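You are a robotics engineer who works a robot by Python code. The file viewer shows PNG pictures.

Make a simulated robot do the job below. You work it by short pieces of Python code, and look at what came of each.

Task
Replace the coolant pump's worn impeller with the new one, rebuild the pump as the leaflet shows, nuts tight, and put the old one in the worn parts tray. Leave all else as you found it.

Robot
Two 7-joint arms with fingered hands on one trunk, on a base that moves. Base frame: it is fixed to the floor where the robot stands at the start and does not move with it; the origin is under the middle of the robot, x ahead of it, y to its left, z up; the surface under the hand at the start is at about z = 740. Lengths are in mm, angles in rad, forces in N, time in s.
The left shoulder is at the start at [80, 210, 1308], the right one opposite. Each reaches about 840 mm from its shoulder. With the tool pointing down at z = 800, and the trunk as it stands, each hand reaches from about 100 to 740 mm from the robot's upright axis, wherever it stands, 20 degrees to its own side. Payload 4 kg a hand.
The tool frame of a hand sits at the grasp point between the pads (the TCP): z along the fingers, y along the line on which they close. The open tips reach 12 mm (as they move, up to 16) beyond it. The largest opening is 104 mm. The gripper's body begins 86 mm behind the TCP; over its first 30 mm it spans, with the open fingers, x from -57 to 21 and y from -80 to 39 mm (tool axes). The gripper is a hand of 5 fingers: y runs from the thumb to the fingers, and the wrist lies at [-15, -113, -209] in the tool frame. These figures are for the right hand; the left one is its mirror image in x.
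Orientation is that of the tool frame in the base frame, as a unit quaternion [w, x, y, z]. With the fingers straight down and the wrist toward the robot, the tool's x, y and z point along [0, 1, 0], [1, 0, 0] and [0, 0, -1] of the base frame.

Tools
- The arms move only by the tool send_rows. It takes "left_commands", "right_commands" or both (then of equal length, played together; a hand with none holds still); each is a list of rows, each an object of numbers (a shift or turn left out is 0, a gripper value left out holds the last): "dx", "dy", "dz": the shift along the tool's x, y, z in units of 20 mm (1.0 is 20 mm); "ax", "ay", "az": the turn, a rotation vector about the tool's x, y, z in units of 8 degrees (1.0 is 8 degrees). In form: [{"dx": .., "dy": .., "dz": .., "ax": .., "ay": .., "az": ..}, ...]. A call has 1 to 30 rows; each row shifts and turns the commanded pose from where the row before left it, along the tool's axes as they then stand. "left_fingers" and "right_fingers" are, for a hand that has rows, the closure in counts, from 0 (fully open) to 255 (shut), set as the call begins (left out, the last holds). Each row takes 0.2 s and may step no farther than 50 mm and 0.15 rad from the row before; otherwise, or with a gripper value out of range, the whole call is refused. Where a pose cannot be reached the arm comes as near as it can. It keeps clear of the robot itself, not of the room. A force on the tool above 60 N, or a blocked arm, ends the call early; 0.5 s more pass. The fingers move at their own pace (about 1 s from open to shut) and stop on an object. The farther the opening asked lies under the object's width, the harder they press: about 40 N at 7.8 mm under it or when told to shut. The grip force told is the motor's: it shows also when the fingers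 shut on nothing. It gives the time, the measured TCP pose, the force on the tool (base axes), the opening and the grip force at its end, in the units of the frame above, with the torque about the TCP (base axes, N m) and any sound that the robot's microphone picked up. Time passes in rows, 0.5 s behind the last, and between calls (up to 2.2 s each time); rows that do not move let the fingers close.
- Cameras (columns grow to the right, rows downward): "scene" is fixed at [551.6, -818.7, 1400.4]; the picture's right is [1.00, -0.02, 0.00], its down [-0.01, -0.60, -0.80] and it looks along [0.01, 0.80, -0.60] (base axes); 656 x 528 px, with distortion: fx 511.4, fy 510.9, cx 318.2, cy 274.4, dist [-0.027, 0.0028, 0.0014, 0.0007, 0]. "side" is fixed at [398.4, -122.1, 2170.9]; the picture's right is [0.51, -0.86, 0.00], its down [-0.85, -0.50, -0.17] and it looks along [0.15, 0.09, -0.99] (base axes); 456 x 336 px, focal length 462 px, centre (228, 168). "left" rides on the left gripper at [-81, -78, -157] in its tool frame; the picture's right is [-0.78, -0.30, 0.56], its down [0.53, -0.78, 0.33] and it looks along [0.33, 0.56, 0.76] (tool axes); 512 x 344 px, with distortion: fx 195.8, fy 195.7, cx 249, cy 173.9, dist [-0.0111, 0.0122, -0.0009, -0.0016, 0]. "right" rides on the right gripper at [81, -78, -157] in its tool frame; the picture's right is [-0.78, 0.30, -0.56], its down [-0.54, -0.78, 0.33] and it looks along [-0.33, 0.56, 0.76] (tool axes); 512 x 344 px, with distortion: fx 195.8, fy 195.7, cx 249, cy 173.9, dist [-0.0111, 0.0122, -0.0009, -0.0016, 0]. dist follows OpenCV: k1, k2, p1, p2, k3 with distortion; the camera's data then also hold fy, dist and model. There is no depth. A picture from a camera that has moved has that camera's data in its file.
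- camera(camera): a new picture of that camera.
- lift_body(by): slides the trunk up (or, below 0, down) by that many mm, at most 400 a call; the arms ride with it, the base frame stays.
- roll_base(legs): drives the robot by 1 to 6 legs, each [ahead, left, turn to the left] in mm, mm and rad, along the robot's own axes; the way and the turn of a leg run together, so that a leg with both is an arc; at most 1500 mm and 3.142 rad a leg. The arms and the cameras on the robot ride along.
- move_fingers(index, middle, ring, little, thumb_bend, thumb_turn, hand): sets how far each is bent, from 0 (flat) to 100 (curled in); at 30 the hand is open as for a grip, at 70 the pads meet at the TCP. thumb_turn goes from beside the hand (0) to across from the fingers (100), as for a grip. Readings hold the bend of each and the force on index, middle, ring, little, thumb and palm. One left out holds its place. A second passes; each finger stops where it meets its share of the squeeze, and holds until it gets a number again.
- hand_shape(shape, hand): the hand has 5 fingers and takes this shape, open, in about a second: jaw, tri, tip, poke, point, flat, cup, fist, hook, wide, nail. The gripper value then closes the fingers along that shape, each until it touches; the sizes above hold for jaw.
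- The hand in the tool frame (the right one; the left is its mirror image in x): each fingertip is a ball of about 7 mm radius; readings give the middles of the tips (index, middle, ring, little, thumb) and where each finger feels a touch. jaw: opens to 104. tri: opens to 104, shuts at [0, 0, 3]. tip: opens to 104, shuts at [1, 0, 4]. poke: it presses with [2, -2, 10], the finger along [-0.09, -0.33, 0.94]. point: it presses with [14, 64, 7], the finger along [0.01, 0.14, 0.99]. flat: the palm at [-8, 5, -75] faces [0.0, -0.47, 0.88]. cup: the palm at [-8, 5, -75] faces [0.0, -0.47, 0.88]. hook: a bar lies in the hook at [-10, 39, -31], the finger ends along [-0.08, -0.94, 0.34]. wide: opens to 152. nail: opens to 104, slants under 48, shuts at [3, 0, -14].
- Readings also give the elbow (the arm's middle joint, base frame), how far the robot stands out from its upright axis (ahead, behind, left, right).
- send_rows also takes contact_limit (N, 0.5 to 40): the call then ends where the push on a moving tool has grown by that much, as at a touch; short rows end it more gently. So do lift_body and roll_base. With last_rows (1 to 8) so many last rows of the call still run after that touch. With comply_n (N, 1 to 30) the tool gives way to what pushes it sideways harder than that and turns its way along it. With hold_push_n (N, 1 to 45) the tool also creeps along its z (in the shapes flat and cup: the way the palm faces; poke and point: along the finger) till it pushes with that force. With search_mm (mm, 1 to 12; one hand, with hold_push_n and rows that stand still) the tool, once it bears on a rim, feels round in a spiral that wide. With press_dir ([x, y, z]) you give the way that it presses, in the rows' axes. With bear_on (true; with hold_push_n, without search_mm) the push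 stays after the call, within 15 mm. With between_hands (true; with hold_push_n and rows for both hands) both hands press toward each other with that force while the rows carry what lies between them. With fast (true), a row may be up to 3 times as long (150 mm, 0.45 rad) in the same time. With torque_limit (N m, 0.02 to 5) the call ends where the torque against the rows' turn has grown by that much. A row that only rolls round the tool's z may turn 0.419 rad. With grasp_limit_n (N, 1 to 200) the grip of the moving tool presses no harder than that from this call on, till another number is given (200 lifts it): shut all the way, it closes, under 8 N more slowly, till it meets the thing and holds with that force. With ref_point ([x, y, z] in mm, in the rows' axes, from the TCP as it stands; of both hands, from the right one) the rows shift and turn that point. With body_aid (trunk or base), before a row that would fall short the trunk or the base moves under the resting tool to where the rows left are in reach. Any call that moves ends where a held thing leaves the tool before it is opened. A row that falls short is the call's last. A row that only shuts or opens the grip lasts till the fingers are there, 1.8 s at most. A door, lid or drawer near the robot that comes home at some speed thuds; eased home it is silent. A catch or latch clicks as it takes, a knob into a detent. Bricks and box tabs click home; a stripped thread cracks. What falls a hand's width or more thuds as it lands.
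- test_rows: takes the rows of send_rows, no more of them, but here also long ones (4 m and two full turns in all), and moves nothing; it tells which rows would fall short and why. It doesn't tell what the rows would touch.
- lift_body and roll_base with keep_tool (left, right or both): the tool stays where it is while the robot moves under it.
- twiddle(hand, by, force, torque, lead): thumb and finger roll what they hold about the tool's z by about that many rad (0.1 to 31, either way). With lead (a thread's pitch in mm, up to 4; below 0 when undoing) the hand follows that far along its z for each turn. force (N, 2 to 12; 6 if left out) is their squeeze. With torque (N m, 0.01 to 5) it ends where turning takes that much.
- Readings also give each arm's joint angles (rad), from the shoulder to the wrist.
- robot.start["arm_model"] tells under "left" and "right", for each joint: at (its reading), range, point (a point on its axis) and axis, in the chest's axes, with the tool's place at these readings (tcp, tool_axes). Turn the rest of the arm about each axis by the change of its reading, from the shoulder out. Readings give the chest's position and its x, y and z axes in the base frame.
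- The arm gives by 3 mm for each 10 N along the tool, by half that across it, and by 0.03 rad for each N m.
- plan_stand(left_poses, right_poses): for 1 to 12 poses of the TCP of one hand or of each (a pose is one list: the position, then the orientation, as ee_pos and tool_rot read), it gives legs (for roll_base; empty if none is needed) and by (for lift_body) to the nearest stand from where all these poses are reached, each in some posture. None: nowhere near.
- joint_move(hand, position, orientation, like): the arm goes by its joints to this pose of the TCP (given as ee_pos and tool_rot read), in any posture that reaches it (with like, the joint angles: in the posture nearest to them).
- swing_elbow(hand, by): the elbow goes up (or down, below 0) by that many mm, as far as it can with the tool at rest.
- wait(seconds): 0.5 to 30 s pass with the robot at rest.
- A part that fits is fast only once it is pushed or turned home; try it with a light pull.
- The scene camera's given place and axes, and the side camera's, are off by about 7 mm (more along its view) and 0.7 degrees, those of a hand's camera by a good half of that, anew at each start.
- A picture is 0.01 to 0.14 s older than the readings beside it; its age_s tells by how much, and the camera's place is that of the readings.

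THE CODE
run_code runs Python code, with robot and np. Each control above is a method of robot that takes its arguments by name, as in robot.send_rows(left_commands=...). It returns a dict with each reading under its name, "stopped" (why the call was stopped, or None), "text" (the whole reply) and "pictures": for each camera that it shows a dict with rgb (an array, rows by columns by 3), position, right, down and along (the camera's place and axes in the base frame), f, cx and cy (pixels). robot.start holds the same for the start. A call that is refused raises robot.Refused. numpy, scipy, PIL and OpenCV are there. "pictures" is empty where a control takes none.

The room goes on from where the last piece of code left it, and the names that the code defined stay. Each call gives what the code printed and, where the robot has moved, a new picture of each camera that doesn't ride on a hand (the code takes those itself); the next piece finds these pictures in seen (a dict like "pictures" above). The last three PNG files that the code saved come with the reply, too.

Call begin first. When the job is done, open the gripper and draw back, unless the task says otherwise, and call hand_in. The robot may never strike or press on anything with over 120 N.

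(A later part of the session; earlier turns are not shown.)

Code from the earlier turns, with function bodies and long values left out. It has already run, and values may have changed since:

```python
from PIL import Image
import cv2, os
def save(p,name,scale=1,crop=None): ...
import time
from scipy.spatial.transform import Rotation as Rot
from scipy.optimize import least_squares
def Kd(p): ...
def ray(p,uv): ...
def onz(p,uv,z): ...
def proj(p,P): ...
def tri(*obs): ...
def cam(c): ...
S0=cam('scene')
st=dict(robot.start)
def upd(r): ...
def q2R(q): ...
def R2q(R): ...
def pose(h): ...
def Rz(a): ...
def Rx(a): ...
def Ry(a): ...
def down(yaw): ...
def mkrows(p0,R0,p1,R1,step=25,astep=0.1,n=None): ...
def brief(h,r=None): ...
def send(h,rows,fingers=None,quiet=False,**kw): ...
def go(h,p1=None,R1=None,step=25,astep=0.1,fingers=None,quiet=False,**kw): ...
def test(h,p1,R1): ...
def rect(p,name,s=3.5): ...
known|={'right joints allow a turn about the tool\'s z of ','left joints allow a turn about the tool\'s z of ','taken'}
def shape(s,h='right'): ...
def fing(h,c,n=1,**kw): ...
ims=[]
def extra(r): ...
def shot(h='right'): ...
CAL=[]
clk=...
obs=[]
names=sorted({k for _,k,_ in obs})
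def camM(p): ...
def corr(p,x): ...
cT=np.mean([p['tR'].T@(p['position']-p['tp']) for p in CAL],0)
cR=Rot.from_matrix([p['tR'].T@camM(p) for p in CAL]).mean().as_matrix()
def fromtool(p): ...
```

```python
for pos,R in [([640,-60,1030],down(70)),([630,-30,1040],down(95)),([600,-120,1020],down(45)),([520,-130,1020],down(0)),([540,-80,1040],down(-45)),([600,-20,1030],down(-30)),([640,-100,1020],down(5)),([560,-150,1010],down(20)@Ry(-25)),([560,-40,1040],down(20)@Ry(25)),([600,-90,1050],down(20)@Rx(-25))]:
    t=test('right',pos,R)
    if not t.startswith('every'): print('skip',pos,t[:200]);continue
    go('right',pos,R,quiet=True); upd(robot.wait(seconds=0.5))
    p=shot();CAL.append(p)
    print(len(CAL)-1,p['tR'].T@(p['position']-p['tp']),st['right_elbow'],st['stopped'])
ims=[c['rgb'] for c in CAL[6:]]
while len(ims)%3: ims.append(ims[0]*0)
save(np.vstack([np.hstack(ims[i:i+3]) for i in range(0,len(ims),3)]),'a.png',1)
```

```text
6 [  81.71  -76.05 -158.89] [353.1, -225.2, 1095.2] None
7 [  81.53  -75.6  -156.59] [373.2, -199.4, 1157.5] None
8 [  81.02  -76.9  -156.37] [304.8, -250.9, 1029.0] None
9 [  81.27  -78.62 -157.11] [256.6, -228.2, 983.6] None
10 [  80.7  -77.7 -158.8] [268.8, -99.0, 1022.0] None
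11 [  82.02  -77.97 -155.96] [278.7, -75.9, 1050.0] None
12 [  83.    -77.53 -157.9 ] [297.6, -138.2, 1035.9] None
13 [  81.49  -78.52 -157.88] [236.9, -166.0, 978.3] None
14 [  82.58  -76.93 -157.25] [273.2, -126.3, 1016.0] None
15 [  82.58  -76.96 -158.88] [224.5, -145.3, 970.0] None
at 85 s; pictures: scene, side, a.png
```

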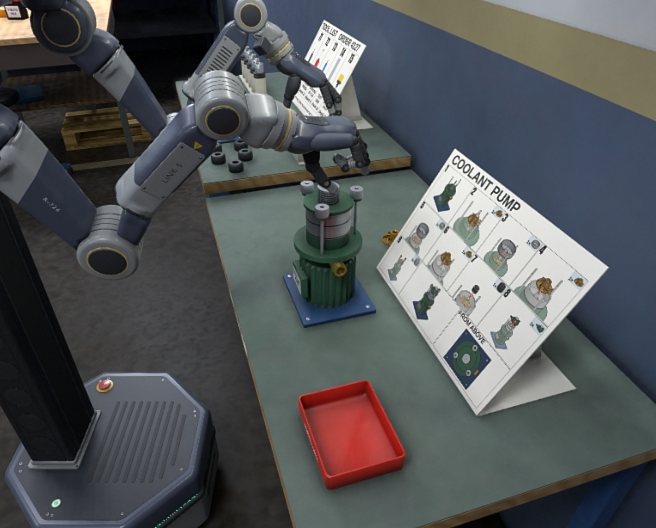

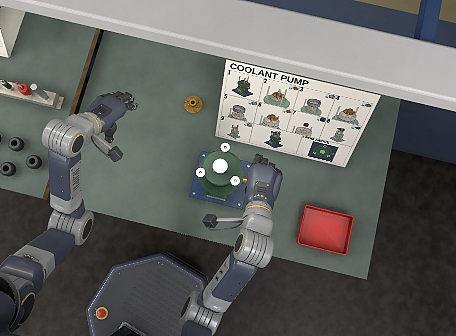

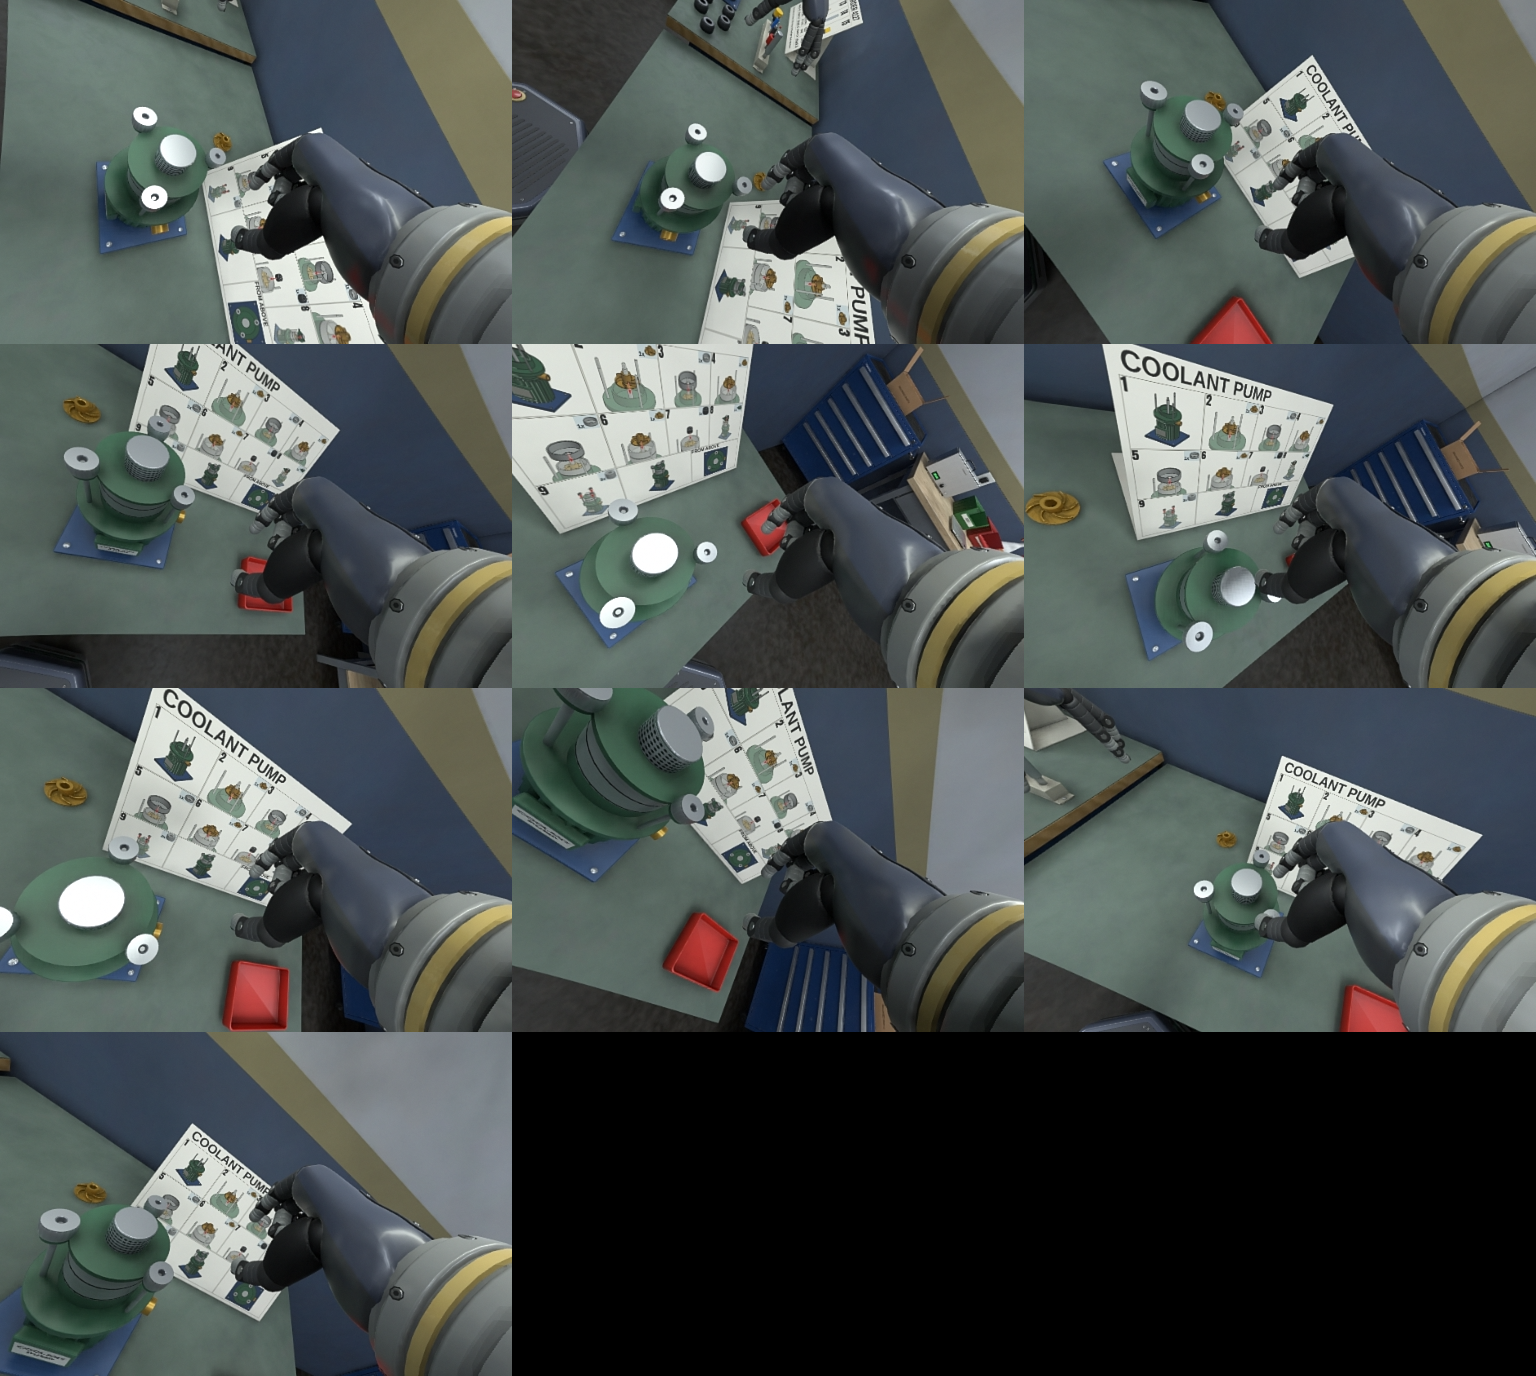

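```python
from scipy.ndimage import map_coordinates, gaussian_filter
TL=np.array([829,133,1001.]);TR=np.array([952,-268,1001.]);BL=np.array([683,88,740.])
x_c=np.r_[-3,3.5,-3.5,np.radians([-.4,.4,.1])]
eu=(TR-TL)/np.linalg.norm(TR-TL);ev=(BL-TL);ev-=eu*(ev@eu);ev/=np.linalg.norm(ev)
def rect2(p,s=1.5):
    u,v=np.meshgrid(np.arange(-15,435,1/s),np.arange(-15,320,1/s))
    X=TL+u[...,None]*eu+v[...,None]*ev
    uv=proj(p,X.reshape(-1,3)).reshape(*u.shape,2).astype(np.float32)
    dep=(X-p['position'])@p['along']
    g=cv2.cvtColor(p['rgb'],cv2.COLOR_RGB2GRAY).astype(np.float32)
    im=cv2.remap(g,uv[...,0],uv[...,1],cv2.INTER_CUBIC)
    ok=(dep>20)&(uv[...,0]>2)&(uv[...,0]<g.shape[1]-3)&(uv[...,1]>2)&(uv[...,1]<g.shape[0]-3)
    return gaussian_filter(im,1.5),uv,ok
def leafobs(PS,ref):
    RC=[rect2(p) for p in PS]; im0,uv0,ok0=rect2(ref)
    out=[];h=26;m=14
    pts=cv2.goodFeaturesToTrack(im0,120,0.02,28)[:,0].astype(int)
    for j,(u,v) in enumerate(pts):
        if not(h+m<u<im0.shape[1]-h-m-1 and h+m<v<im0.shape[0]-h-m-1): continue
        T=im0[v-h:v+h+1,u-h:u+h+1]
        if not ok0[v-h:v+h+1,u-h:u+h+1].all(): continue
        for i,(im,uv,ok) in enumerate(RC):
            if not ok[v-h-4:v+h+5,u-h-4:u+h+5].all(): continue
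            c=cv2.matchTemplate(im[v-h-m:v+h+m+1,u-h-m:u+h+m+1],T,cv2.TM_CCOEFF_NORMED)
            y,x=np.unravel_index(c.argmax(),c.shape)
            if c[y,x]<0.9 or x in(0,2*m) or y in(0,2*m): continue
            dx=.5*(c[y,x-1]-c[y,x+1])/(c[y,x-1]-2*c[y,x]+c[y,x+1]);dy=.5*(c[y-1,x]-c[y+1,x])/(c[y-1,x]-2*c[y,x]+c[y+1,x])
            yy,xx=v+y-m+dy,u+x-m+dx
            out.append((i,'L%d'%j,np.array([map_coordinates(uv[...,k],[[yy],[xx]],order=1)[0] for k in(0,1)])))
    return out
def circ(c,r,n=48):
    a=np.linspace(0,2*np.pi,n,endpoint=False);return np.array(c)+r*np.stack([np.cos(a),np.sin(a),0*a],1)
def circobs(p,c,r,rng=5):
    # best 2D shift of the projected circle by edge strength
    uv=proj(p,circ(c,r));c0=proj(p,c)
    H,W=p['rgb'].shape[:2]
    if uv.min()<rng+1 or uv[:,0].max()>W-rng-2 or uv[:,1].max()>H-rng-2: return None,0
    t=np.roll(uv,-1,0)-np.roll(uv,1,0);n=np.stack([t[:,1],-t[:,0]],1);n/=np.linalg.norm(n,axis=1)[:,None]
    g=p['rgb'].astype(float)
    sh=np.stack(np.meshgrid(np.arange(-rng,rng+.01,.2),np.arange(-rng,rng+.01,.2)),-1).reshape(-1,2)
    Q=uv[None]+sh[:,None]
    d=0
    for k in range(3):
        a=map_coordinates(g[...,k],[(Q+.7*n)[...,1],(Q+.7*n)[...,0]],order=1);b=map_coordinates(g[...,k],[(Q-.7*n)[...,1],(Q-.7*n)[...,0]],order=1)
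        d=d+(a-b)**2
    sc=(d**.25).mean(1);k=sc.argmax()
    return c0+sh[k],sc[k]
PS=[corr(p,x_c) for p in CAL]
F=dict(A=np.array([532,38.2,975]),B=np.array([558.7,-51,975]),C=np.array([623.5,16.7,975]),K=np.array([571.3,1.6,986.5]))
for k,rs in (('A',[10,10.5,11,11.5,12,12.5,13]),('K',[17,18,19,19.5,20,21,22])):
    print(k,[(r,round(np.mean([circobs(p,F[k],r)[1] for p in PS[:8]]),2)) for r in rs])
lo=leafobs(PS,PS[11])+[(i,k+'b',uv) for i,k,uv in leafobs(PS,PS[9])]
print(len(lo),np.bincount([o[0] for o in lo]))
```

```text
A [(10, np.float64(6.87)), (10.5, np.float64(7.59)), (11, np.float64(9.49)), (11.5, np.float64(12.48)), (12, np.float64(13.32)), (12.5, np.float64(11.45)), (13, np.float64(8.52))]
K [(17, np.float64(6.26)), (18, np.float64(7.36)), (19, np.float64(11.16)), (19.5, np.float64(11.76)), (20, np.float64(10.72)), (21, np.float64(6.97)), (22, np.float64(6.1))]
1289 [ 92  48  41 137  20  60  50  41  52 139 114 148 106  99  59  83]
at 85 s; pictures: none, as the robot has not moved
```

```python
from scipy.sparse import lil_matrix
RAD=dict(A=11.9,B=11.9,C=11.9,K=19.4)
co=[]
for i,p in enumerate(PS):
    for k in F:
        uv,sc=circobs(p,F[k],RAD[k])
        if uv is not None and sc>7.5: co.append((i,k,uv))
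allo=lo+co
from collections import Counter
cnt=Counter(k for _,k,_ in allo); allo=[o for o in allo if cnt[o[1]]>=4]
names=sorted({k for _,k,_ in allo});ni={k:j for j,k in enumerate(names)}
cT=np.mean([p['tR'].T@(p['position']-p['tp']) for p in CAL],0)
cR=Rot.from_matrix([p['tR'].T@camM(p) for p in CAL]).mean().as_matrix()
def BA(BASE,allo):
    n=len(BASE)
    X0=np.array([tri(*[(PS[i],uv) for i,kk,uv in allo if kk==k])[0] for k in names])
    by=[[(ni[k],uv,3. if k in F else 1.) for i,k,uv in allo if i==j] for j in range(n)]
    idx=[np.array([b[0] for b in B]) for B in by];UV=[np.array([b[1] for b in B]) for B in by];Wt=[np.array([b[2] for b in B])[:,None] for B in by]
    sg=np.r_[.7,.7,.7,.002,.002,.002]
    def res(x):
        X=x[6+6*n:].reshape(-1,3);o=[]
        for j in range(n):
            e=x[6+6*j:12+6*j]*sg
            o.append(((proj(corr(BASE[j],x[:6]*sg+e),X[idx[j]])-UV[j])*Wt[j]/0.4).ravel())
        return np.concatenate(o+[x[6:6+6*n],x[:6]/5])
    x0=np.r_[x_c/sg,np.zeros(6*n),X0.ravel()]
    s=least_squares(res,x0,loss='soft_l1',f_scale=1.5,max_nfev=25)
    e=s.x[6:6+6*n].reshape(n,6)*sg
    print('cost',s.cost,'rms',np.sqrt(np.mean(s.fun**2)),'mount',(s.x[:6]*sg)[:3],np.degrees((s.x[:6]*sg)[3:]),'per-image sd',e[:,:3].std(0),np.degrees(e[:,3:].std(0)))
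    C=np.linalg.inv(s.jac.T@s.jac);print('sd',np.sqrt(np.diag(C))[:6]*sg)
    X=s.x[6+6*n:].reshape(-1,3)
    for k in F:print(k,X[ni[k]],np.sqrt(np.diag(C))[6+6*n+3*ni[k]:9+6*n+3*ni[k]])
    return s.x[:6]*sg,e,X
t=time.time()
xa,ea,Xa=BA(CAL,allo);xb,eb,Xb=BA([fromtool(p) for p in CAL],allo);print(time.time()-t)
```

```text
cost 85.90215910586481 rms 0.28062559899285344 mount [-2.25  2.89 -6.06] [-0.19  0.18  0.11] per-image sd [0.59 0.29 0.54] [0.06 0.05 0.03]
sd [0.63 0.52 0.95 0.   0.   0.  ]
A [532.22  39.36 978.13] [0.46 0.53 1.09]
B [558.86 -50.41 978.4 ] [0.4  0.39 1.1 ]
C [623.34  17.59 978.27] [0.46 0.47 1.12]
K [571.49   2.25 990.81] [0.4  0.43 1.07]
cost 91.56505057459773 rms 0.2885614378351363 mount [-1.95  3.08 -3.72] [-0.28  0.17  0.22] per-image sd [0.58 0.52 0.71] [0.04 0.06 0.06]
sd [0.69 0.53 1.03 0.   0.   0.  ]
A [533.42  38.15 978.01] [0.48 0.54 1.18]
B [559.67 -51.   978.18] [0.41 0.4  1.18]
C [623.8   16.34 978.04] [0.46 0.49 1.21]
K [572.33   1.22 990.52] [0.4  0.44 1.17]
46.71745204925537
at 85 s; pictures: none, as the robot has not moved
```

```python
def fix(p):
    a=corr(p,xa);b=corr(fromtool(p),xb);q=dict(p)
    q['position']=(a['position']+b['position'])/2
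    M=Rot.from_matrix([camM(a),camM(b)]).mean().as_matrix();q['right'],q['down'],q['along']=M.T;return q
def rshot(): return fix(shot('right'))
def ov(p,curves=(),pts=(),ctr=None,half=60,s=6,crop=None):
    if crop is None:
        c=proj(p,ctr);crop=(int(c[0]-half),int(c[1]-half),int(c[0]-half)+2*half,int(c[1]-half)+2*half)
    im=Image.fromarray(p['rgb']).crop(crop);im=np.array(im.resize((int(im.width*s),int(im.height*s)),Image.BICUBIC))
    f=lambda uv:(np.atleast_2d(uv)-crop[:2]+.5)*s-.5
    cols=[(255,0,0),(255,255,0),(0,255,255),(255,0,255),(0,255,0),(255,128,0)]
    for j,cv in enumerate(curves):
        for q in f(proj(p,cv)): cv2.circle(im,(int(round(q[0])),int(round(q[1]))),1,cols[j%6],-1)
    for j,P in enumerate(pts):
        q=f(proj(p,P))[0];cv2.drawMarker(im,(int(round(q[0])),int(round(q[1]))),cols[j%6],cv2.MARKER_CROSS,12,1)
    return im
AX=np.array([571.9,1.7]);NUT=dict(A=np.array([532.8,38.7]),B=np.array([559.3,-50.7]),C=np.array([623.6,17.0]))
def P3(xy,z): return np.r_[xy[:2],z]
PS=[fix(p) for p in CAL]
cur=[circ(P3(NUT[k],978.2),12,24) for k in 'ABC']+[circ(P3(AX,990.7),19.5)]
a=ov(PS[13],cur,crop=(0,0,220,200),s=5);b=ov(PS[15],cur,crop=(0,140,200,340),s=5)
save(a,'a.png');save(b,'b.png')
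p=PS[0];tips=[p['tp']+p['tR']@t for t in p['tips'][[0,4]]]
def ball(p,c,r=7):
    v=c-p['position'];v/=np.linalg.norm(v);e1=np.cross(v,p['down']);e1/=np.linalg.norm(e1);e2=np.cross(v,e1);a=np.linspace(0,2*np.pi,24,endpoint=False)
    return c+r*(np.cos(a)[:,None]*e1+np.sin(a)[:,None]*e2)
save(ov(p,[ball(p,t) for t in tips],tips+[p['tp']],ctr=p['tp'],half=60,s=7),'c.png')
```

```text
at 85 s; pictures: a.png, b.png, c.png
```

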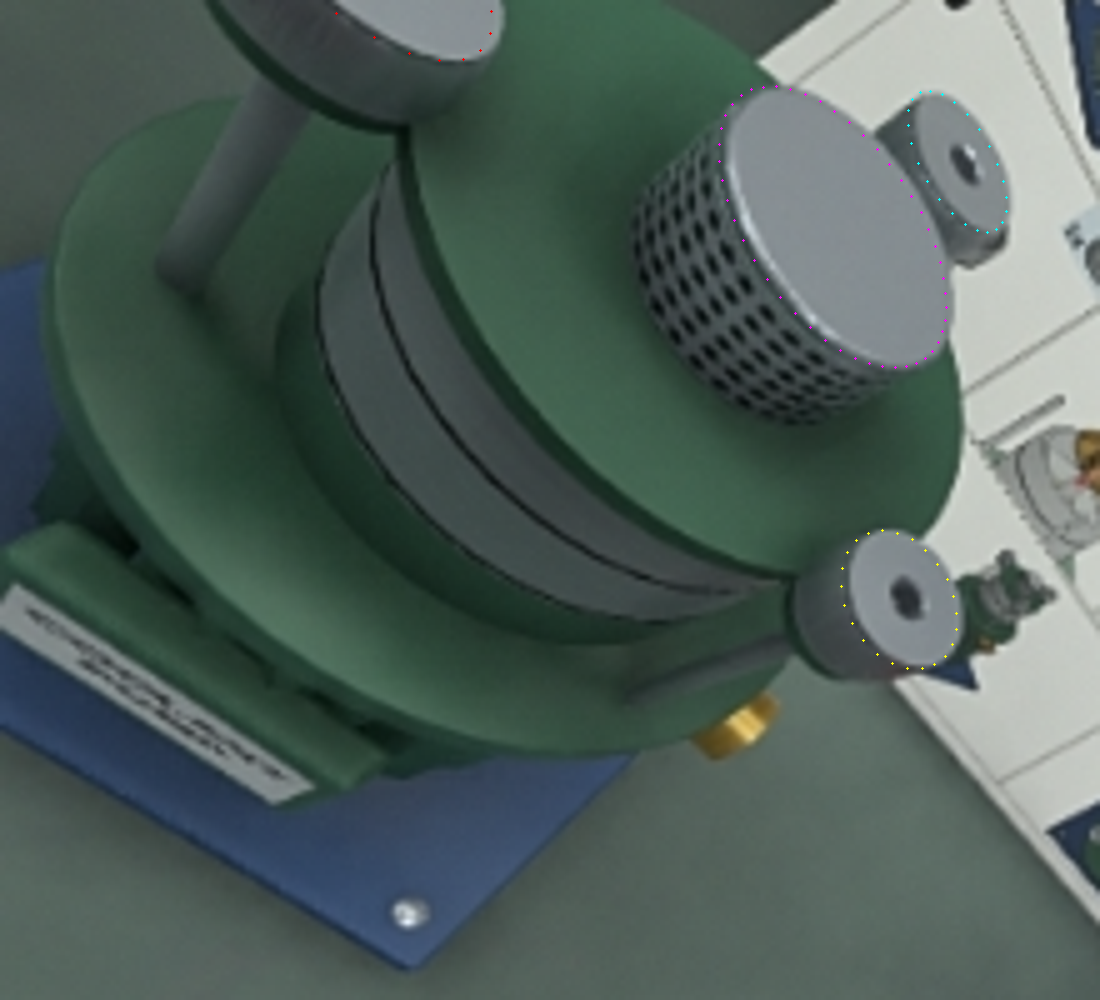

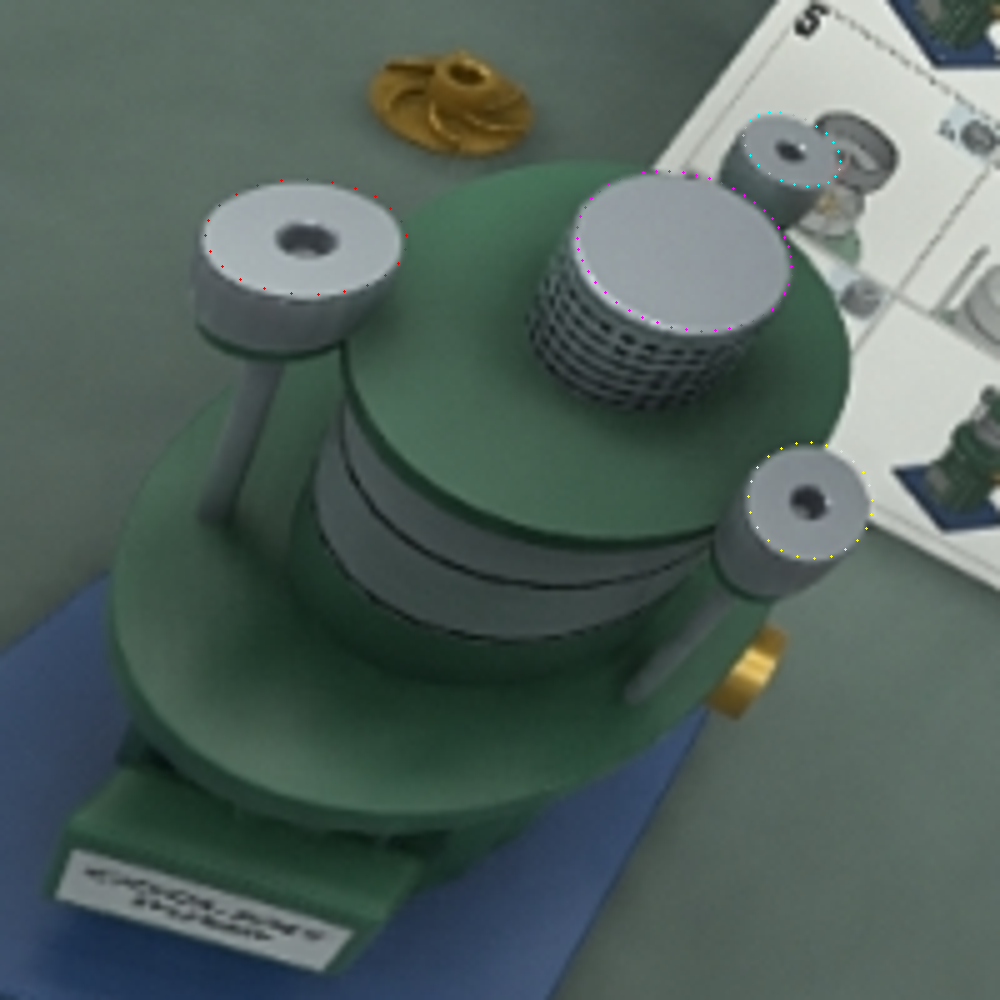

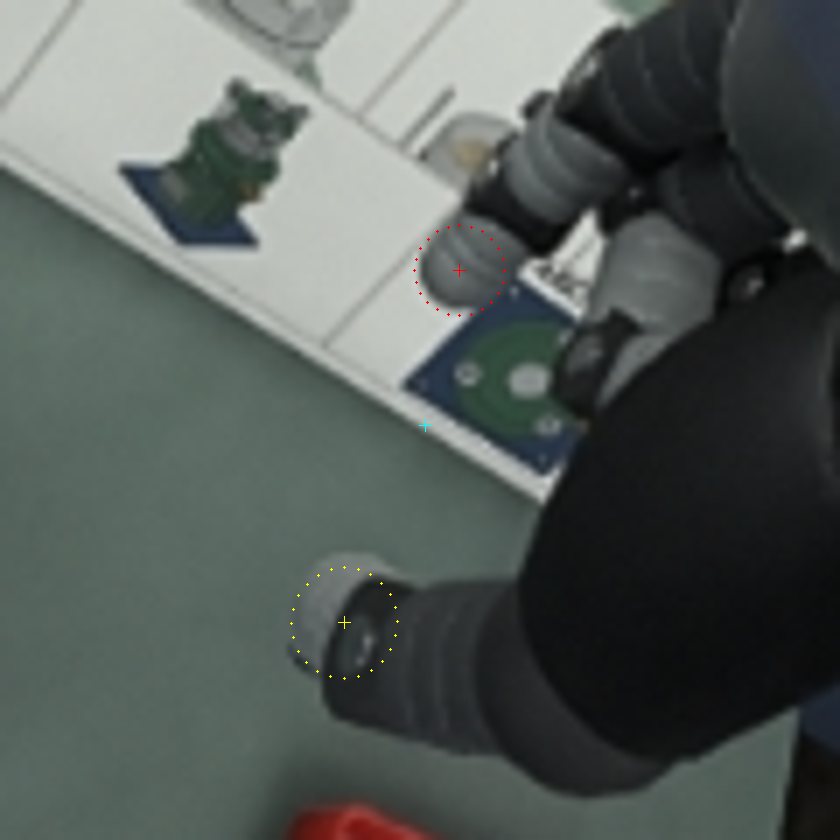

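```python
def gradmag(p):
    g=p['rgb'].astype(np.float32);gx=cv2.Sobel(g,cv2.CV_32F,1,0,ksize=3)/8;gy=cv2.Sobel(g,cv2.CV_32F,0,1,ksize=3)/8
    return gx,gy
def cscore(p,c,r,G=None,n=60):
    gx,gy=G or gradmag(p);uv=proj(p,circ(c,r,n))
    t=np.roll(uv,-1,0)-np.roll(uv,1,0);nn=np.stack([t[:,1],-t[:,0]],1);nn/=np.linalg.norm(nn,axis=1)[:,None]
    m=uv.astype(np.float32)[None]
    a=cv2.remap(gx,m[...,0],m[...,1],cv2.INTER_LINEAR)[0];b=cv2.remap(gy,m[...,0],m[...,1],cv2.INTER_LINEAR)[0]
    return np.sqrt(np.linalg.norm(a*nn[:,:1]+b*nn[:,1:],axis=1)).mean()
from scipy.ndimage import maximum_filter
def scan(PS,xy,rs,zs,top=10):
    Gs=[gradmag(p) for p in PS]
    M=np.array([[np.mean([cscore(p,P3(xy,z),r,G) for p,G in zip(PS,Gs)]) for r in rs] for z in zs])
    pk=np.argwhere(M==maximum_filter(M,5));pk=sorted(pk,key=lambda k:-M[k[0],k[1]])[:top]
    for i,j in pk: print('r',rs[j],'z',zs[i],round(M[i,j],2))
sub=[PS[i] for i in(0,2,4,8,9,13,15)]
scan(sub,AX,np.arange(36,70,.75),np.arange(870,972,1.))
print();scan(sub,AX,np.arange(18,22,.5),np.arange(950,995,.5),4)
print();scan(sub,NUT['A'],np.arange(10,14,.5),np.arange(950,985,.5),4)
print();scan([PS[i] for i in(0,1,3,9,11,12,15)],[734,203],np.arange(4,36,1),np.arange(735,775,1),5)
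```

```text
r 45.75 z 962.0 4.72
r 66.0 z 879.0 3.08
r 42.0 z 908.0 2.92
r 55.5 z 947.0 2.79
r 42.75 z 949.0 2.6
r 36.0 z 921.0 2.6
r 37.5 z 924.0 2.57
r 56.25 z 964.0 2.52
r 65.25 z 938.0 2.48
r 53.25 z 939.0 2.47

r 19.5 z 991.0 7.32
r 19.0 z 975.0 2.34
r 18.0 z 955.0 2.32
r 18.0 z 951.0 2.27

r 12.0 z 978.0 7.44
r 10.0 z 954.5 3.22
r 12.0 z 959.0 3.2

r 6 z 769 6.14
r 4 z 759 4.14
r 28 z 748 4.11
r 21 z 735 3.55
r 5 z 740 3.31
at 85 s; pictures: none, as the robot has not moved
```

```python
go('right',[540,-280,1060],down(17))
go('left',[540,250,1060],down(0),fingers=150)
shape('tip','left');fing('left',150)
CALL=[]
for pos,R in [([580,130,1040],down(0)),([600,100,1030],down(-35)),([560,90,1040],down(30)),([640,170,1020],down(-10)),([620,90,1030],down(-70)),([560,150,1010],down(-10)@Ry(20)),([560,120,1040],down(55))]:
    t=test('left',pos,R)
    if not t.startswith('every'): print('skip',pos,t[:200]);continue
    go('left',pos,R,quiet=True); upd(robot.wait(seconds=0.5))
    p=shot('left');CALL.append(p)
    print(len(CALL)-1,p['tR'].T@(p['position']-p['tp']),st['left_elbow'],st['stopped'])
ims=[c['rgb'] for c in CALL]
while len(ims)%3: ims.append(ims[0]*0)
save(np.vstack([np.hstack(ims[i:i+3]) for i in range(0,len(ims),3)]),'a.png',1)
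```

```text
[87.5] right p=[ 540.1 -278.7 1059.5] yaw=16.8 z=[0.002, 0.003, -1.0] F=[-0.3, 0.0, 1.4] T=[0.02, 0.02, -0.03] w=41.6 g=0.1 ff=[0.1, 0.1, 0.1, 0.1, 0.0, 0.0] stop=None
[89.2] left p=[ 539.6  249.1 1059.7] yaw=0.0 z=[-0.001, 0.001, -1.0] F=[0.1, -0.2, -0.2] T=[-0.01, 0.0, -0.02] w=42.0 g=0.2 ff=[0.0, 0.0, 0.0, 0.0, 0.0, 0.1] stop=None
0 [ -80.08  -78.22 -157.8 ] [291.4, 201.3, 1013.5] None
1 [ -80.38  -76.92 -155.78] [305.7, 214.9, 1026.9] None
2 [ -81.54  -78.2  -156.81] [291.5, 159.6, 1022.5] None
3 [ -81.73  -79.01 -156.85] [307.3, 223.5, 1031.6] None
4 [ -81.57  -78.09 -157.15] [339.8, 222.3, 1075.5] None
5 [ -82.39  -78.39 -156.92] [263.9, 212.8, 988.2] None
6 [ -80.54  -76.63 -158.72] [284.5, 108.4, 1033.1] None
at 112 s; pictures: scene, side, a.png
```

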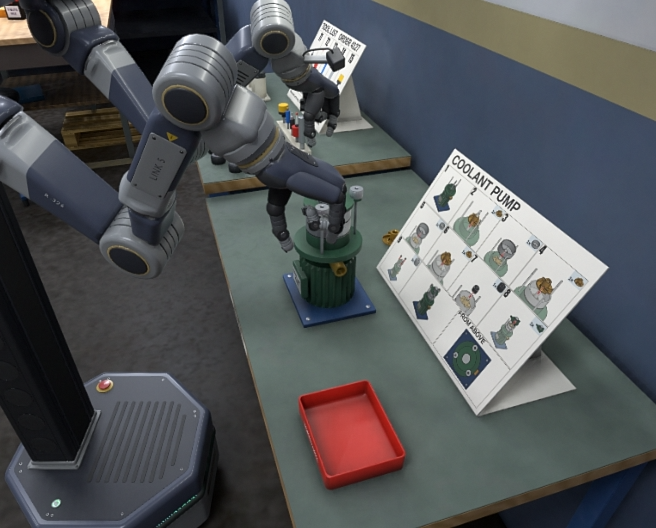

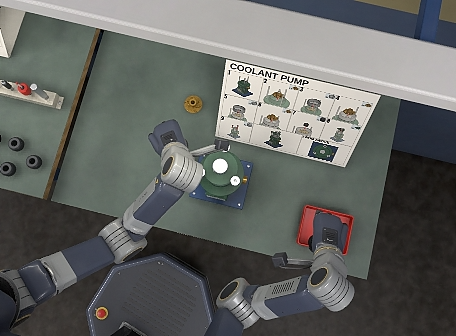

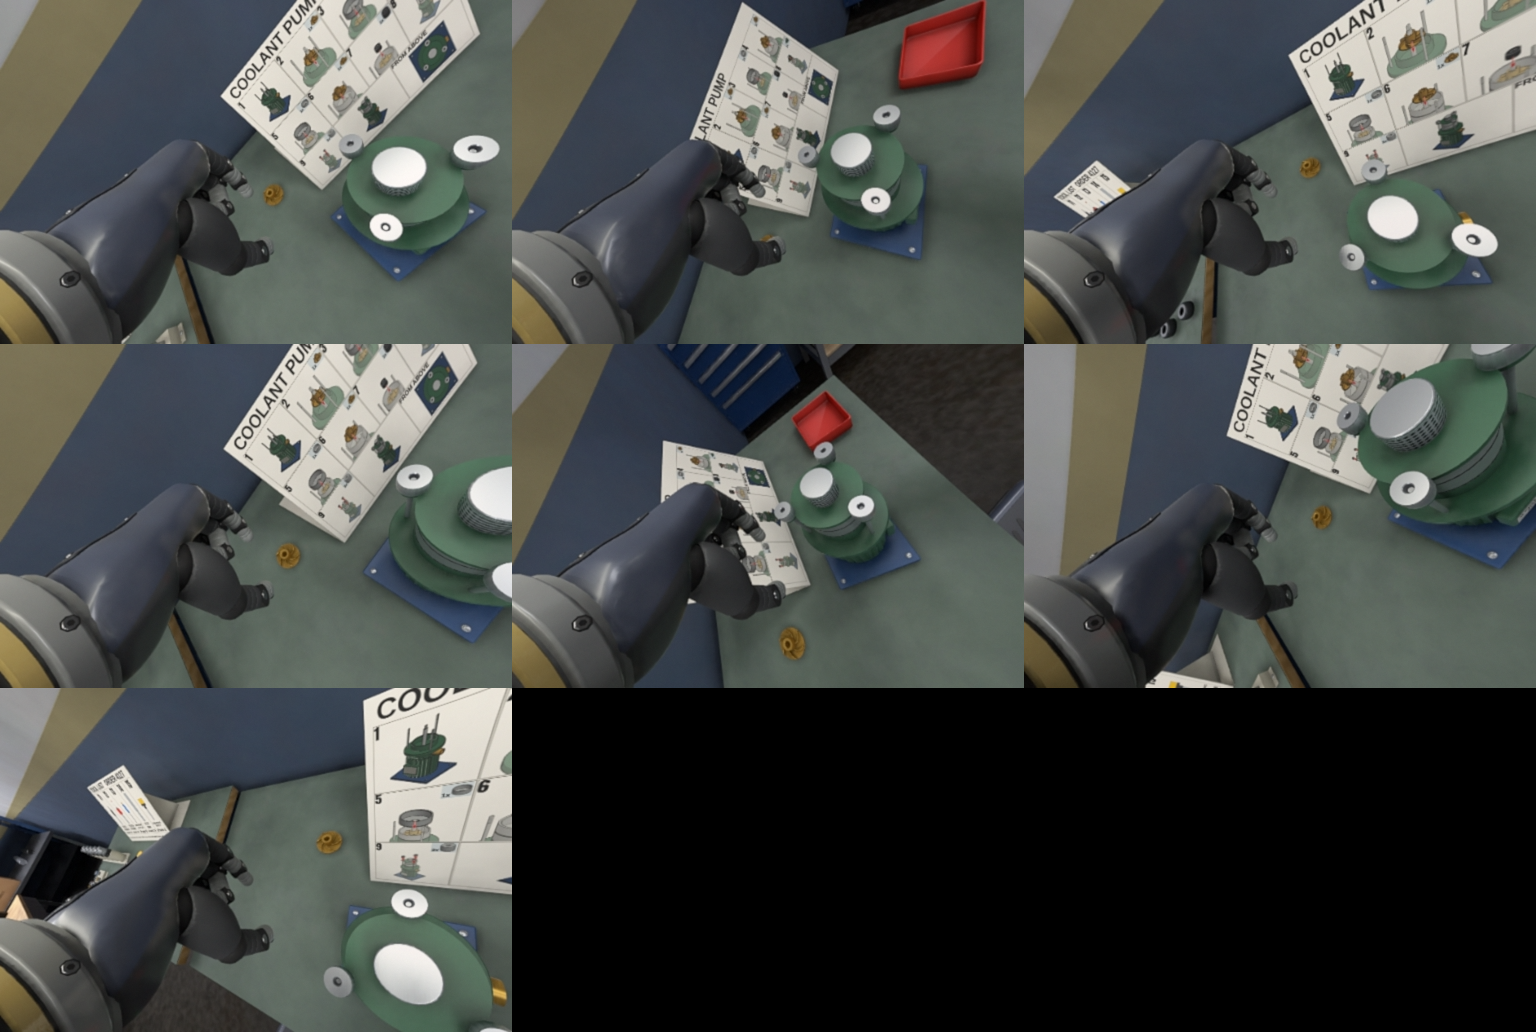

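```python
go('left',[560,230,1040],down(-20))
XW=(Xa+Xb)/2
ref1=corr(CAL[11],x_c);ref2=corr(CAL[9],x_c)
F={k:XW[ni[k]] for k in 'ABCK'}
def findobs(PSl,rng=5,thr=7.5):
    o=leafobs(PSl,ref1)+[(i,k+'b',uv) for i,k,uv in leafobs(PSl,ref2)]
    o=[x for x in o if x[1] in ni]
    for i,p in enumerate(PSl):
        for k in F:
            uv,sc=circobs(p,F[k],RAD[k],rng)
            if uv is not None and sc>thr:o.append((i,k,uv))
    return o
def fitmount(BASE,o,per=True):
    n=len(BASE);sg=np.r_[.7,.7,.7,.002,.002,.002]
    by=[[(ni[k],uv,3. if k in F else 1.) for i,k,uv in o if i==j] for j in range(n)]
    def res(x):
        out=[]
        for j,B in enumerate(by):
            if len(B)<2:continue
            out.append(((proj(corr(BASE[j],(x[:6]+(x[6+6*j:12+6*j] if per else 0))*sg),XW[[b[0] for b in B]])-np.array([b[1] for b in B]))*np.array([b[2] for b in B])[:,None]/.4).ravel())
        return np.concatenate(out+[x[6:],x[:6]/8])
    s=least_squares(res,np.zeros(6+6*n),loss='soft_l1',f_scale=1.5)
    print('n',len(o),'rms',np.sqrt(np.mean(s.fun**2)),(s.x[:6]*sg)[:3],np.degrees((s.x[:6]*sg)[3:]),'per',(s.x[6:].reshape(n,6)*sg)[:,:3].std(0))
    return s.x[:6]*sg
cTl=np.mean([p['tR'].T@(p['position']-p['tp']) for p in CALL],0)
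cRl=Rot.from_matrix([p['tR'].T@camM(p) for p in CALL]).mean().as_matrix()
def fromtoolL(p):
    q=dict(p);q['position']=p['tp']+p['tR']@cTl;q['right'],q['down'],q['along']=(p['tR']@cRl).T;return q
o=findobs(CALL,8);xal=fitmount(CALL,o)
o=findobs([corr(p,xal) for p in CALL],4);xal=fitmount(CALL,o);xbl=fitmount([fromtoolL(p) for p in CALL],o)
def fixL(p):
    a=corr(p,xal);b=corr(fromtoolL(p),xbl);q=dict(p)
    q['position']=(a['position']+b['position'])/2
    M=Rot.from_matrix([camM(a),camM(b)]).mean().as_matrix();q['right'],q['down'],q['along']=M.T;return q
def lshot(): return fixL(shot('left'))
o=findobs([S0],7,6);print([x[1] for x in o if x[1] in F]);xs=fitmount([S0],o,False)
o=findobs([corr(S0,xs)],3,6);print([x[1] for x in o if x[1] in F]);xs=fitmount([S0],o,False)
def sshot(): return corr(cam('scene'),xs)
S1=corr(S0,xs)
save(ov(S1,cur+[circ(P3(AX,962),46),circ(P3(AX,879),66)],ctr=P3(AX,920),half=60,s=8),'a.png')
for uv in [(207,200),(297,528),(656,452),(411,170),(299,397),(368,380),(405,457),(328,481)]: print(uv,onz(S1,uv,744))
```

```text
[115.6] left p=[ 559.8  231.7 1039.5] yaw=-19.6 z=[0.002, -0.003, -1.0] F=[-1.2, -0.9, -0.1] T=[0.0, 0.0, 0.03] w=41.7 g=0.2 ff=[0.0, 0.0, 0.0, 0.0, 0.0, 0.1] stop=None
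n 548 rms 0.5359245729463787 [-2.05 -2.84  4.51] [ 0.13 -0.13 -0.21] per [0.75 0.38 0.31]
n 565 rms 0.2811188268043803 [-2.37 -2.85  4.9 ] [ 0.16 -0.07 -0.18] per [0.72 0.4  0.41]
n 565 rms 0.2847091604727898 [-2.38 -2.84  4.85] [ 0.16 -0.06 -0.18] per [0.51 0.58 0.46]
['A', 'B', 'C', 'K']
n 123 rms 0.4705652745843683 [ -2.95  -3.29 -11.27] [ 0.15 -0.46 -0.22] per [0. 0. 0.]
['A', 'B', 'C', 'K']
n 34 rms 0.49827698182712876 [-5.1  -6.27 -8.83] [-0.   -0.32 -0.18] per [0. 0. 0.]
(207, 200) [256.98 406.84 744.  ]
(297, 528) [ 521.34 -487.25  744.  ]
(656, 452) [1056.09 -381.09  744.  ]
(411, 170) [837.94 586.55 744.  ]
(299, 397) [ 519.75 -269.33  744.  ]
(368, 380) [ 636.64 -233.87  744.  ]
(405, 457) [ 678.24 -383.15  744.  ]
(328, 481) [ 563.72 -420.38  744.  ]
at 116 s; pictures: scene, side, a.png
```

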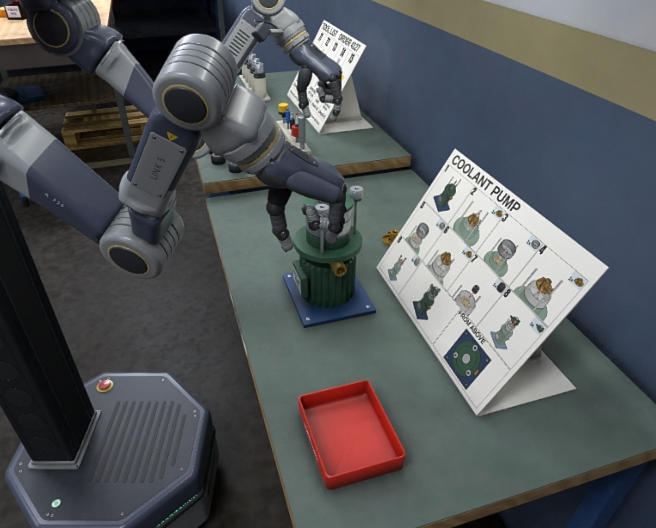

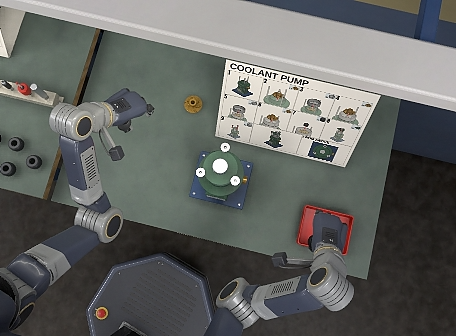

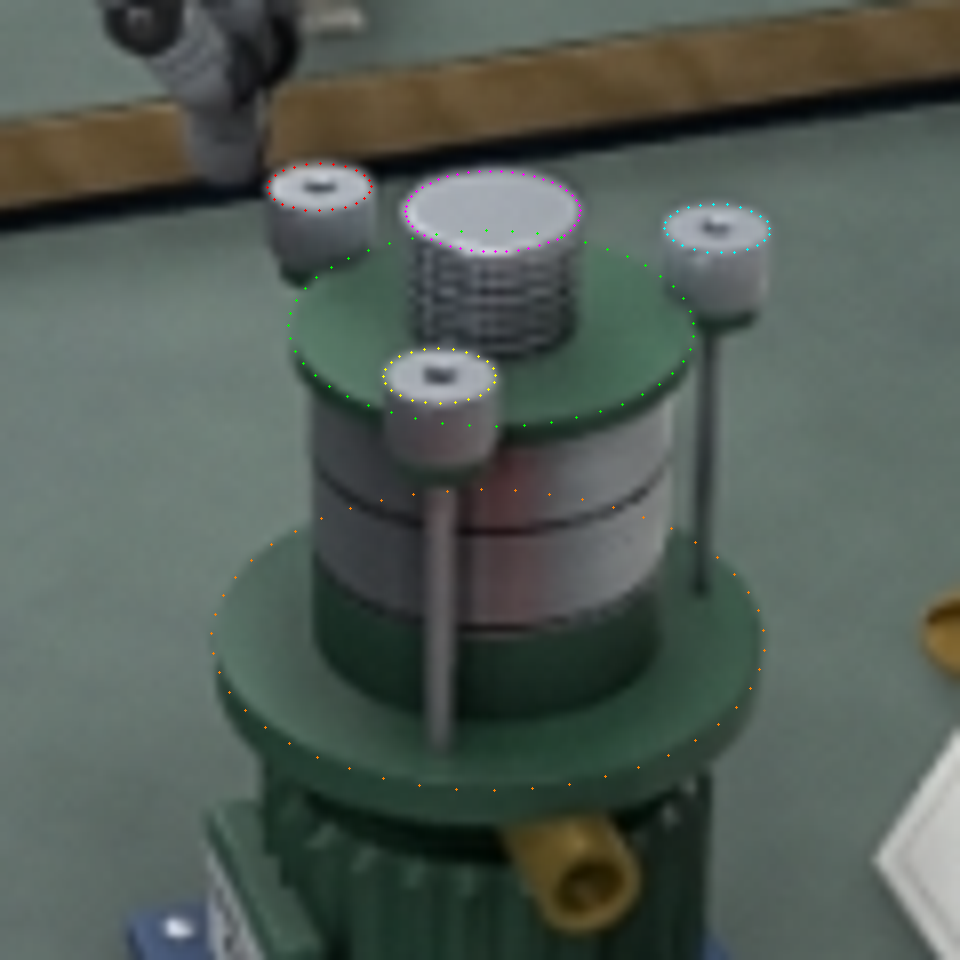

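```python
def toolray(uv,cRx):
    x,y=(uv[0]-249)/195.8,(uv[1]-173.9)/195.7;v=cRx@np.array([x,y,1]);return v/np.linalg.norm(v)
def watchposes(target,az,el,dist,uv):
    d=-np.array([np.cos(np.radians(az))*np.cos(np.radians(el)),np.sin(np.radians(az))*np.cos(np.radians(el)),np.sin(np.radians(el))])
    Cp=target-d*dist;v=toolray(uv,cRl)
    R00=Rot.align_vectors([d],[v])[0].as_matrix();out=[]
    for roll in range(0,360,10):
        R=Rot.from_rotvec(d*np.radians(roll)).as_matrix()@R00
        tp=Cp-R@cTl;out.append((np.degrees(Rot.from_matrix(R@down(-20).T).magnitude()),tp,R,Cp))
    return sorted(out,key=lambda a:a[0])
for az in (90,110):
  for uv in [(440,100),(440,180),(400,60)]:
    for ang,tp,R,Cp in watchposes(P3(AX,965),az,18,230,uv)[:1]:
        print(az,uv,round(ang),'tcp',tp,'cam',Cp,'wrist',tp+R@[15,-113,-209],'z',R[:,2],test('left',tp,R)[:150].split('\n')[0])
```

```text
90 (440, 100) 40 tcp [661.06 140.24 884.5 ] cam [ 571.9   220.44 1036.07] wrist [ 599.27  329.8  1014.6 ] z [-0.12 -0.6  -0.79] every row is in reach
90 (440, 180) 53 tcp [673.9  116.99 908.6 ] cam [ 571.9   220.44 1036.07] wrist [585.23 323.44 987.27] z [-0.03 -0.79 -0.61] every row is in reach
90 (400, 60) 39 tcp [639.66 144.8  871.63] cam [ 571.9   220.44 1036.07] wrist [ 615.46  325.95 1024.19] z [-0.25 -0.48 -0.84] every row is in reach
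110 (440, 100) 37 tcp [623.86 163.79 896.8 ] cam [ 497.09  207.25 1036.07] wrist [ 492.4   320.56 1018.52] z [ 0.16 -0.58 -0.8 ] every row is in reach
110 (440, 180) 53 tcp [649.43 143.18 935.86] cam [ 497.09  207.25 1036.07] wrist [493.17 313.5  992.88] z [ 0.33 -0.72 -0.61] every row is in reach
110 (400, 60) 30 tcp [620.01 163.99 893.34] cam [ 497.09  207.25 1036.07] wrist [ 512.83  320.92 1036.72] z [ 0.09 -0.46 -0.88] every row is in reach
at 116 s; pictures: scene, side
```

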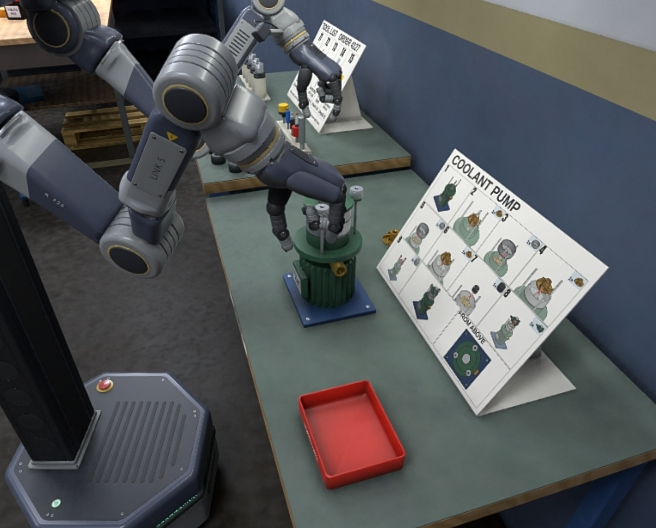

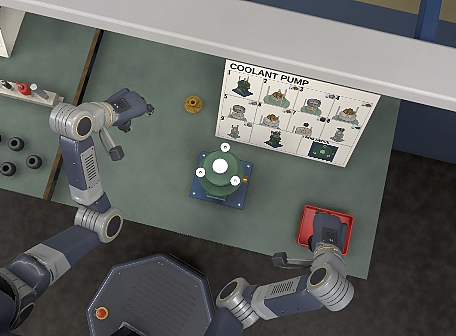

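```python
_,WP,WR,_=watchposes(P3(AX,968),108,16,230,(430,120))[0]
go('left',WP+[0,20,60],WR);print(st['left_elbow'])
go('left',WP,WR);print(st['left_elbow'])
go('right',[572,-60,1050],down(30),fingers=235)
go('right',P3(AX,1015),down(30))
print(st['right_fingertips'])
r=send('right',[dict(dz=.1)]*12,contact_limit=2)
print(st['right_fingertips'])
L=lshot();save(L,'l.png',2.5)
print(r['text'])
```

```text
[118.1] left p=[641.1 169.1 970.4] yaw=-16.3 z=[0.199, -0.64, -0.742] F=[0.1, -0.5, -0.2] T=[0.0, 0.06, -0.02] w=41.7 g=0.1 ff=[0.0, 0.0, 0.1, 0.1, 0.0, 0.1] stop=None
[266.4, 178.1, 993.4]
[119.1] left p=[639.9 148.9 909.7] yaw=-16.2 z=[0.197, -0.648, -0.735] F=[-0.2, 0.2, -0.2] T=[-0.03, 0.01, -0.01] w=41.7 g=0.0 ff=[0.0, 0.0, 0.0, 0.1, 0.0, 0.0] stop=None
[246.5, 169.3, 980.3]
[121.4] right p=[ 569.5  -59.  1050.2] yaw=29.8 z=[-0.004, 0.0, -1.0] F=[-0.2, -0.8, -0.5] T=[-0.02, -0.02, -0.01] w=7.4 g=0.0 ff=[0.0, 0.0, 0.1, 0.0, 0.0, 0.1] stop=None
[122.5] right p=[ 572.4    2.6 1015.1] yaw=30.3 z=[0.001, -0.003, -1.0] F=[0.5, -0.3, -0.4] T=[-0.01, 0.02, 0.02] w=7.4 g=0.3 ff=[0.0, 0.1, 0.0, 0.0, 0.0, 0.0] stop=None
[[1.3, 10.5, 3.8], [-9.4, -4.3, -47.1], [-24.9, -7.1, -54.5], [-37.7, -8.2, -62.4], [0.2, -11.8, 2.8]]
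[125.3] right p=[ 574.     1.  1003.7] yaw=30.1 z=[0.005, 0.004, -1.0] F=[1.5, -0.5, 1.5] T=[0.01, 0.03, 0.02] w=7.9 g=0.1 ff=[1.4, 0.0, 0.1, 0.0, 0.6, 0.1] stop=stopped in row 11 (right hand): the force on the tool changed by as much as was asked; the commanded pose now lies on the row's line, as far along as the tool got
    right_touch : [[4.1, 12.6, 11.3], None, None, None, [2.6, -16.3, 12.6]]
    stopped in row 11 (right hand) : the force on the tool changed by as much as was asked; the commanded pose now lies on the row's line, as far along as the tool got
[[1.3, 10.5, 3.8], [-9.4, -4.3, -47.1], [-24.9, -7.1, -54.5], [-35.5, -7.2, -61.8], [0.2, -11.8, 2.8]]
time_s: 125.3
left_ee_pos: [641.1, 150.6, 910.2]
left_tool_rot: [0.35, 0.784, 0.503, -0.099]
left_wrist_force: [-0.3, 0.7, -0.5]
left_torque: [0.0, 0.01, 0.0]
left_width: 41.3
left_grip_force: 0.0
left_shape: tip
left_bend: [53.0, 93.0, 95.0, 96.0, 55.0, 100.0]
left_finger forces: [0.0, 0.0, 0.0, 0.0, 0.0, 0.1]
left_fingertips: [[0.1, 26.9, 3.9], [9.5, -4.1, -47.0], [25.3, -7.6, -55.2], [35.9, -7.4, -62.3], [-0.6, -30.4, 3.0]]
left_joint angles: [-0.148, 0.658, 0.761, 1.091, 0.794, -1.314, -0.892]
left_elbow: [246.5, 169.3, 980.3]
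right_ee_pos: [574.0, 1.0, 1003.7]
right_tool_rot: [0.001, 0.499, 0.866, 0.003]
right_wrist_force: [1.5, -0.5, 1.5]
right_torque: [0.01, 0.03, 0.02]
right_width: 7.9
right_grip_force: 0.1
right_shape: tip
right_bend: [66.0, 93.0, 95.0, 96.0, 67.0, 100.0]
right_finger forces: [1.4, 0.0, 0.1, 0.0, 0.6, 0.1]
right_fingertips: [[1.3, 10.5, 3.8], [-9.4, -4.3, -47.1], [-24.9, -7.1, -54.5], [-35.5, -7.2, -61.8], [0.2, -11.8, 2.8]]
right_touch: [[4.1, 12.6, 11.3], -, -, -, [2.6, -16.3, 12.6]]
right_joint angles: [-0.442, 0.819, 0.159, 1.45, 0.024, -1.621, -0.22]
right_elbow: [268.1, -121.8, 1007.4]
right joints allow a turn about the tool's z of: [2.269, -1.745]
trunk travel left (down, up): [-602.0, 238.0]
robot x, y, heading: [1.0, 1.9, -0.001]
stands out: [681.0, 270.0, 383.0, 295.0]
chest position: [3.3, 0.6, 1227.4]
chest axes: [[1.0, 0.0001, -0.0029], [-0.0001, 1.0, -0.0004], [0.0029, 0.0004, 1.0]]
stopped in row 11 (right hand): the force on the tool changed by as much as was asked; the commanded pose now lies on the row's line, as far along as the tool got
at 125 s; pictures: scene, side, l.png
```

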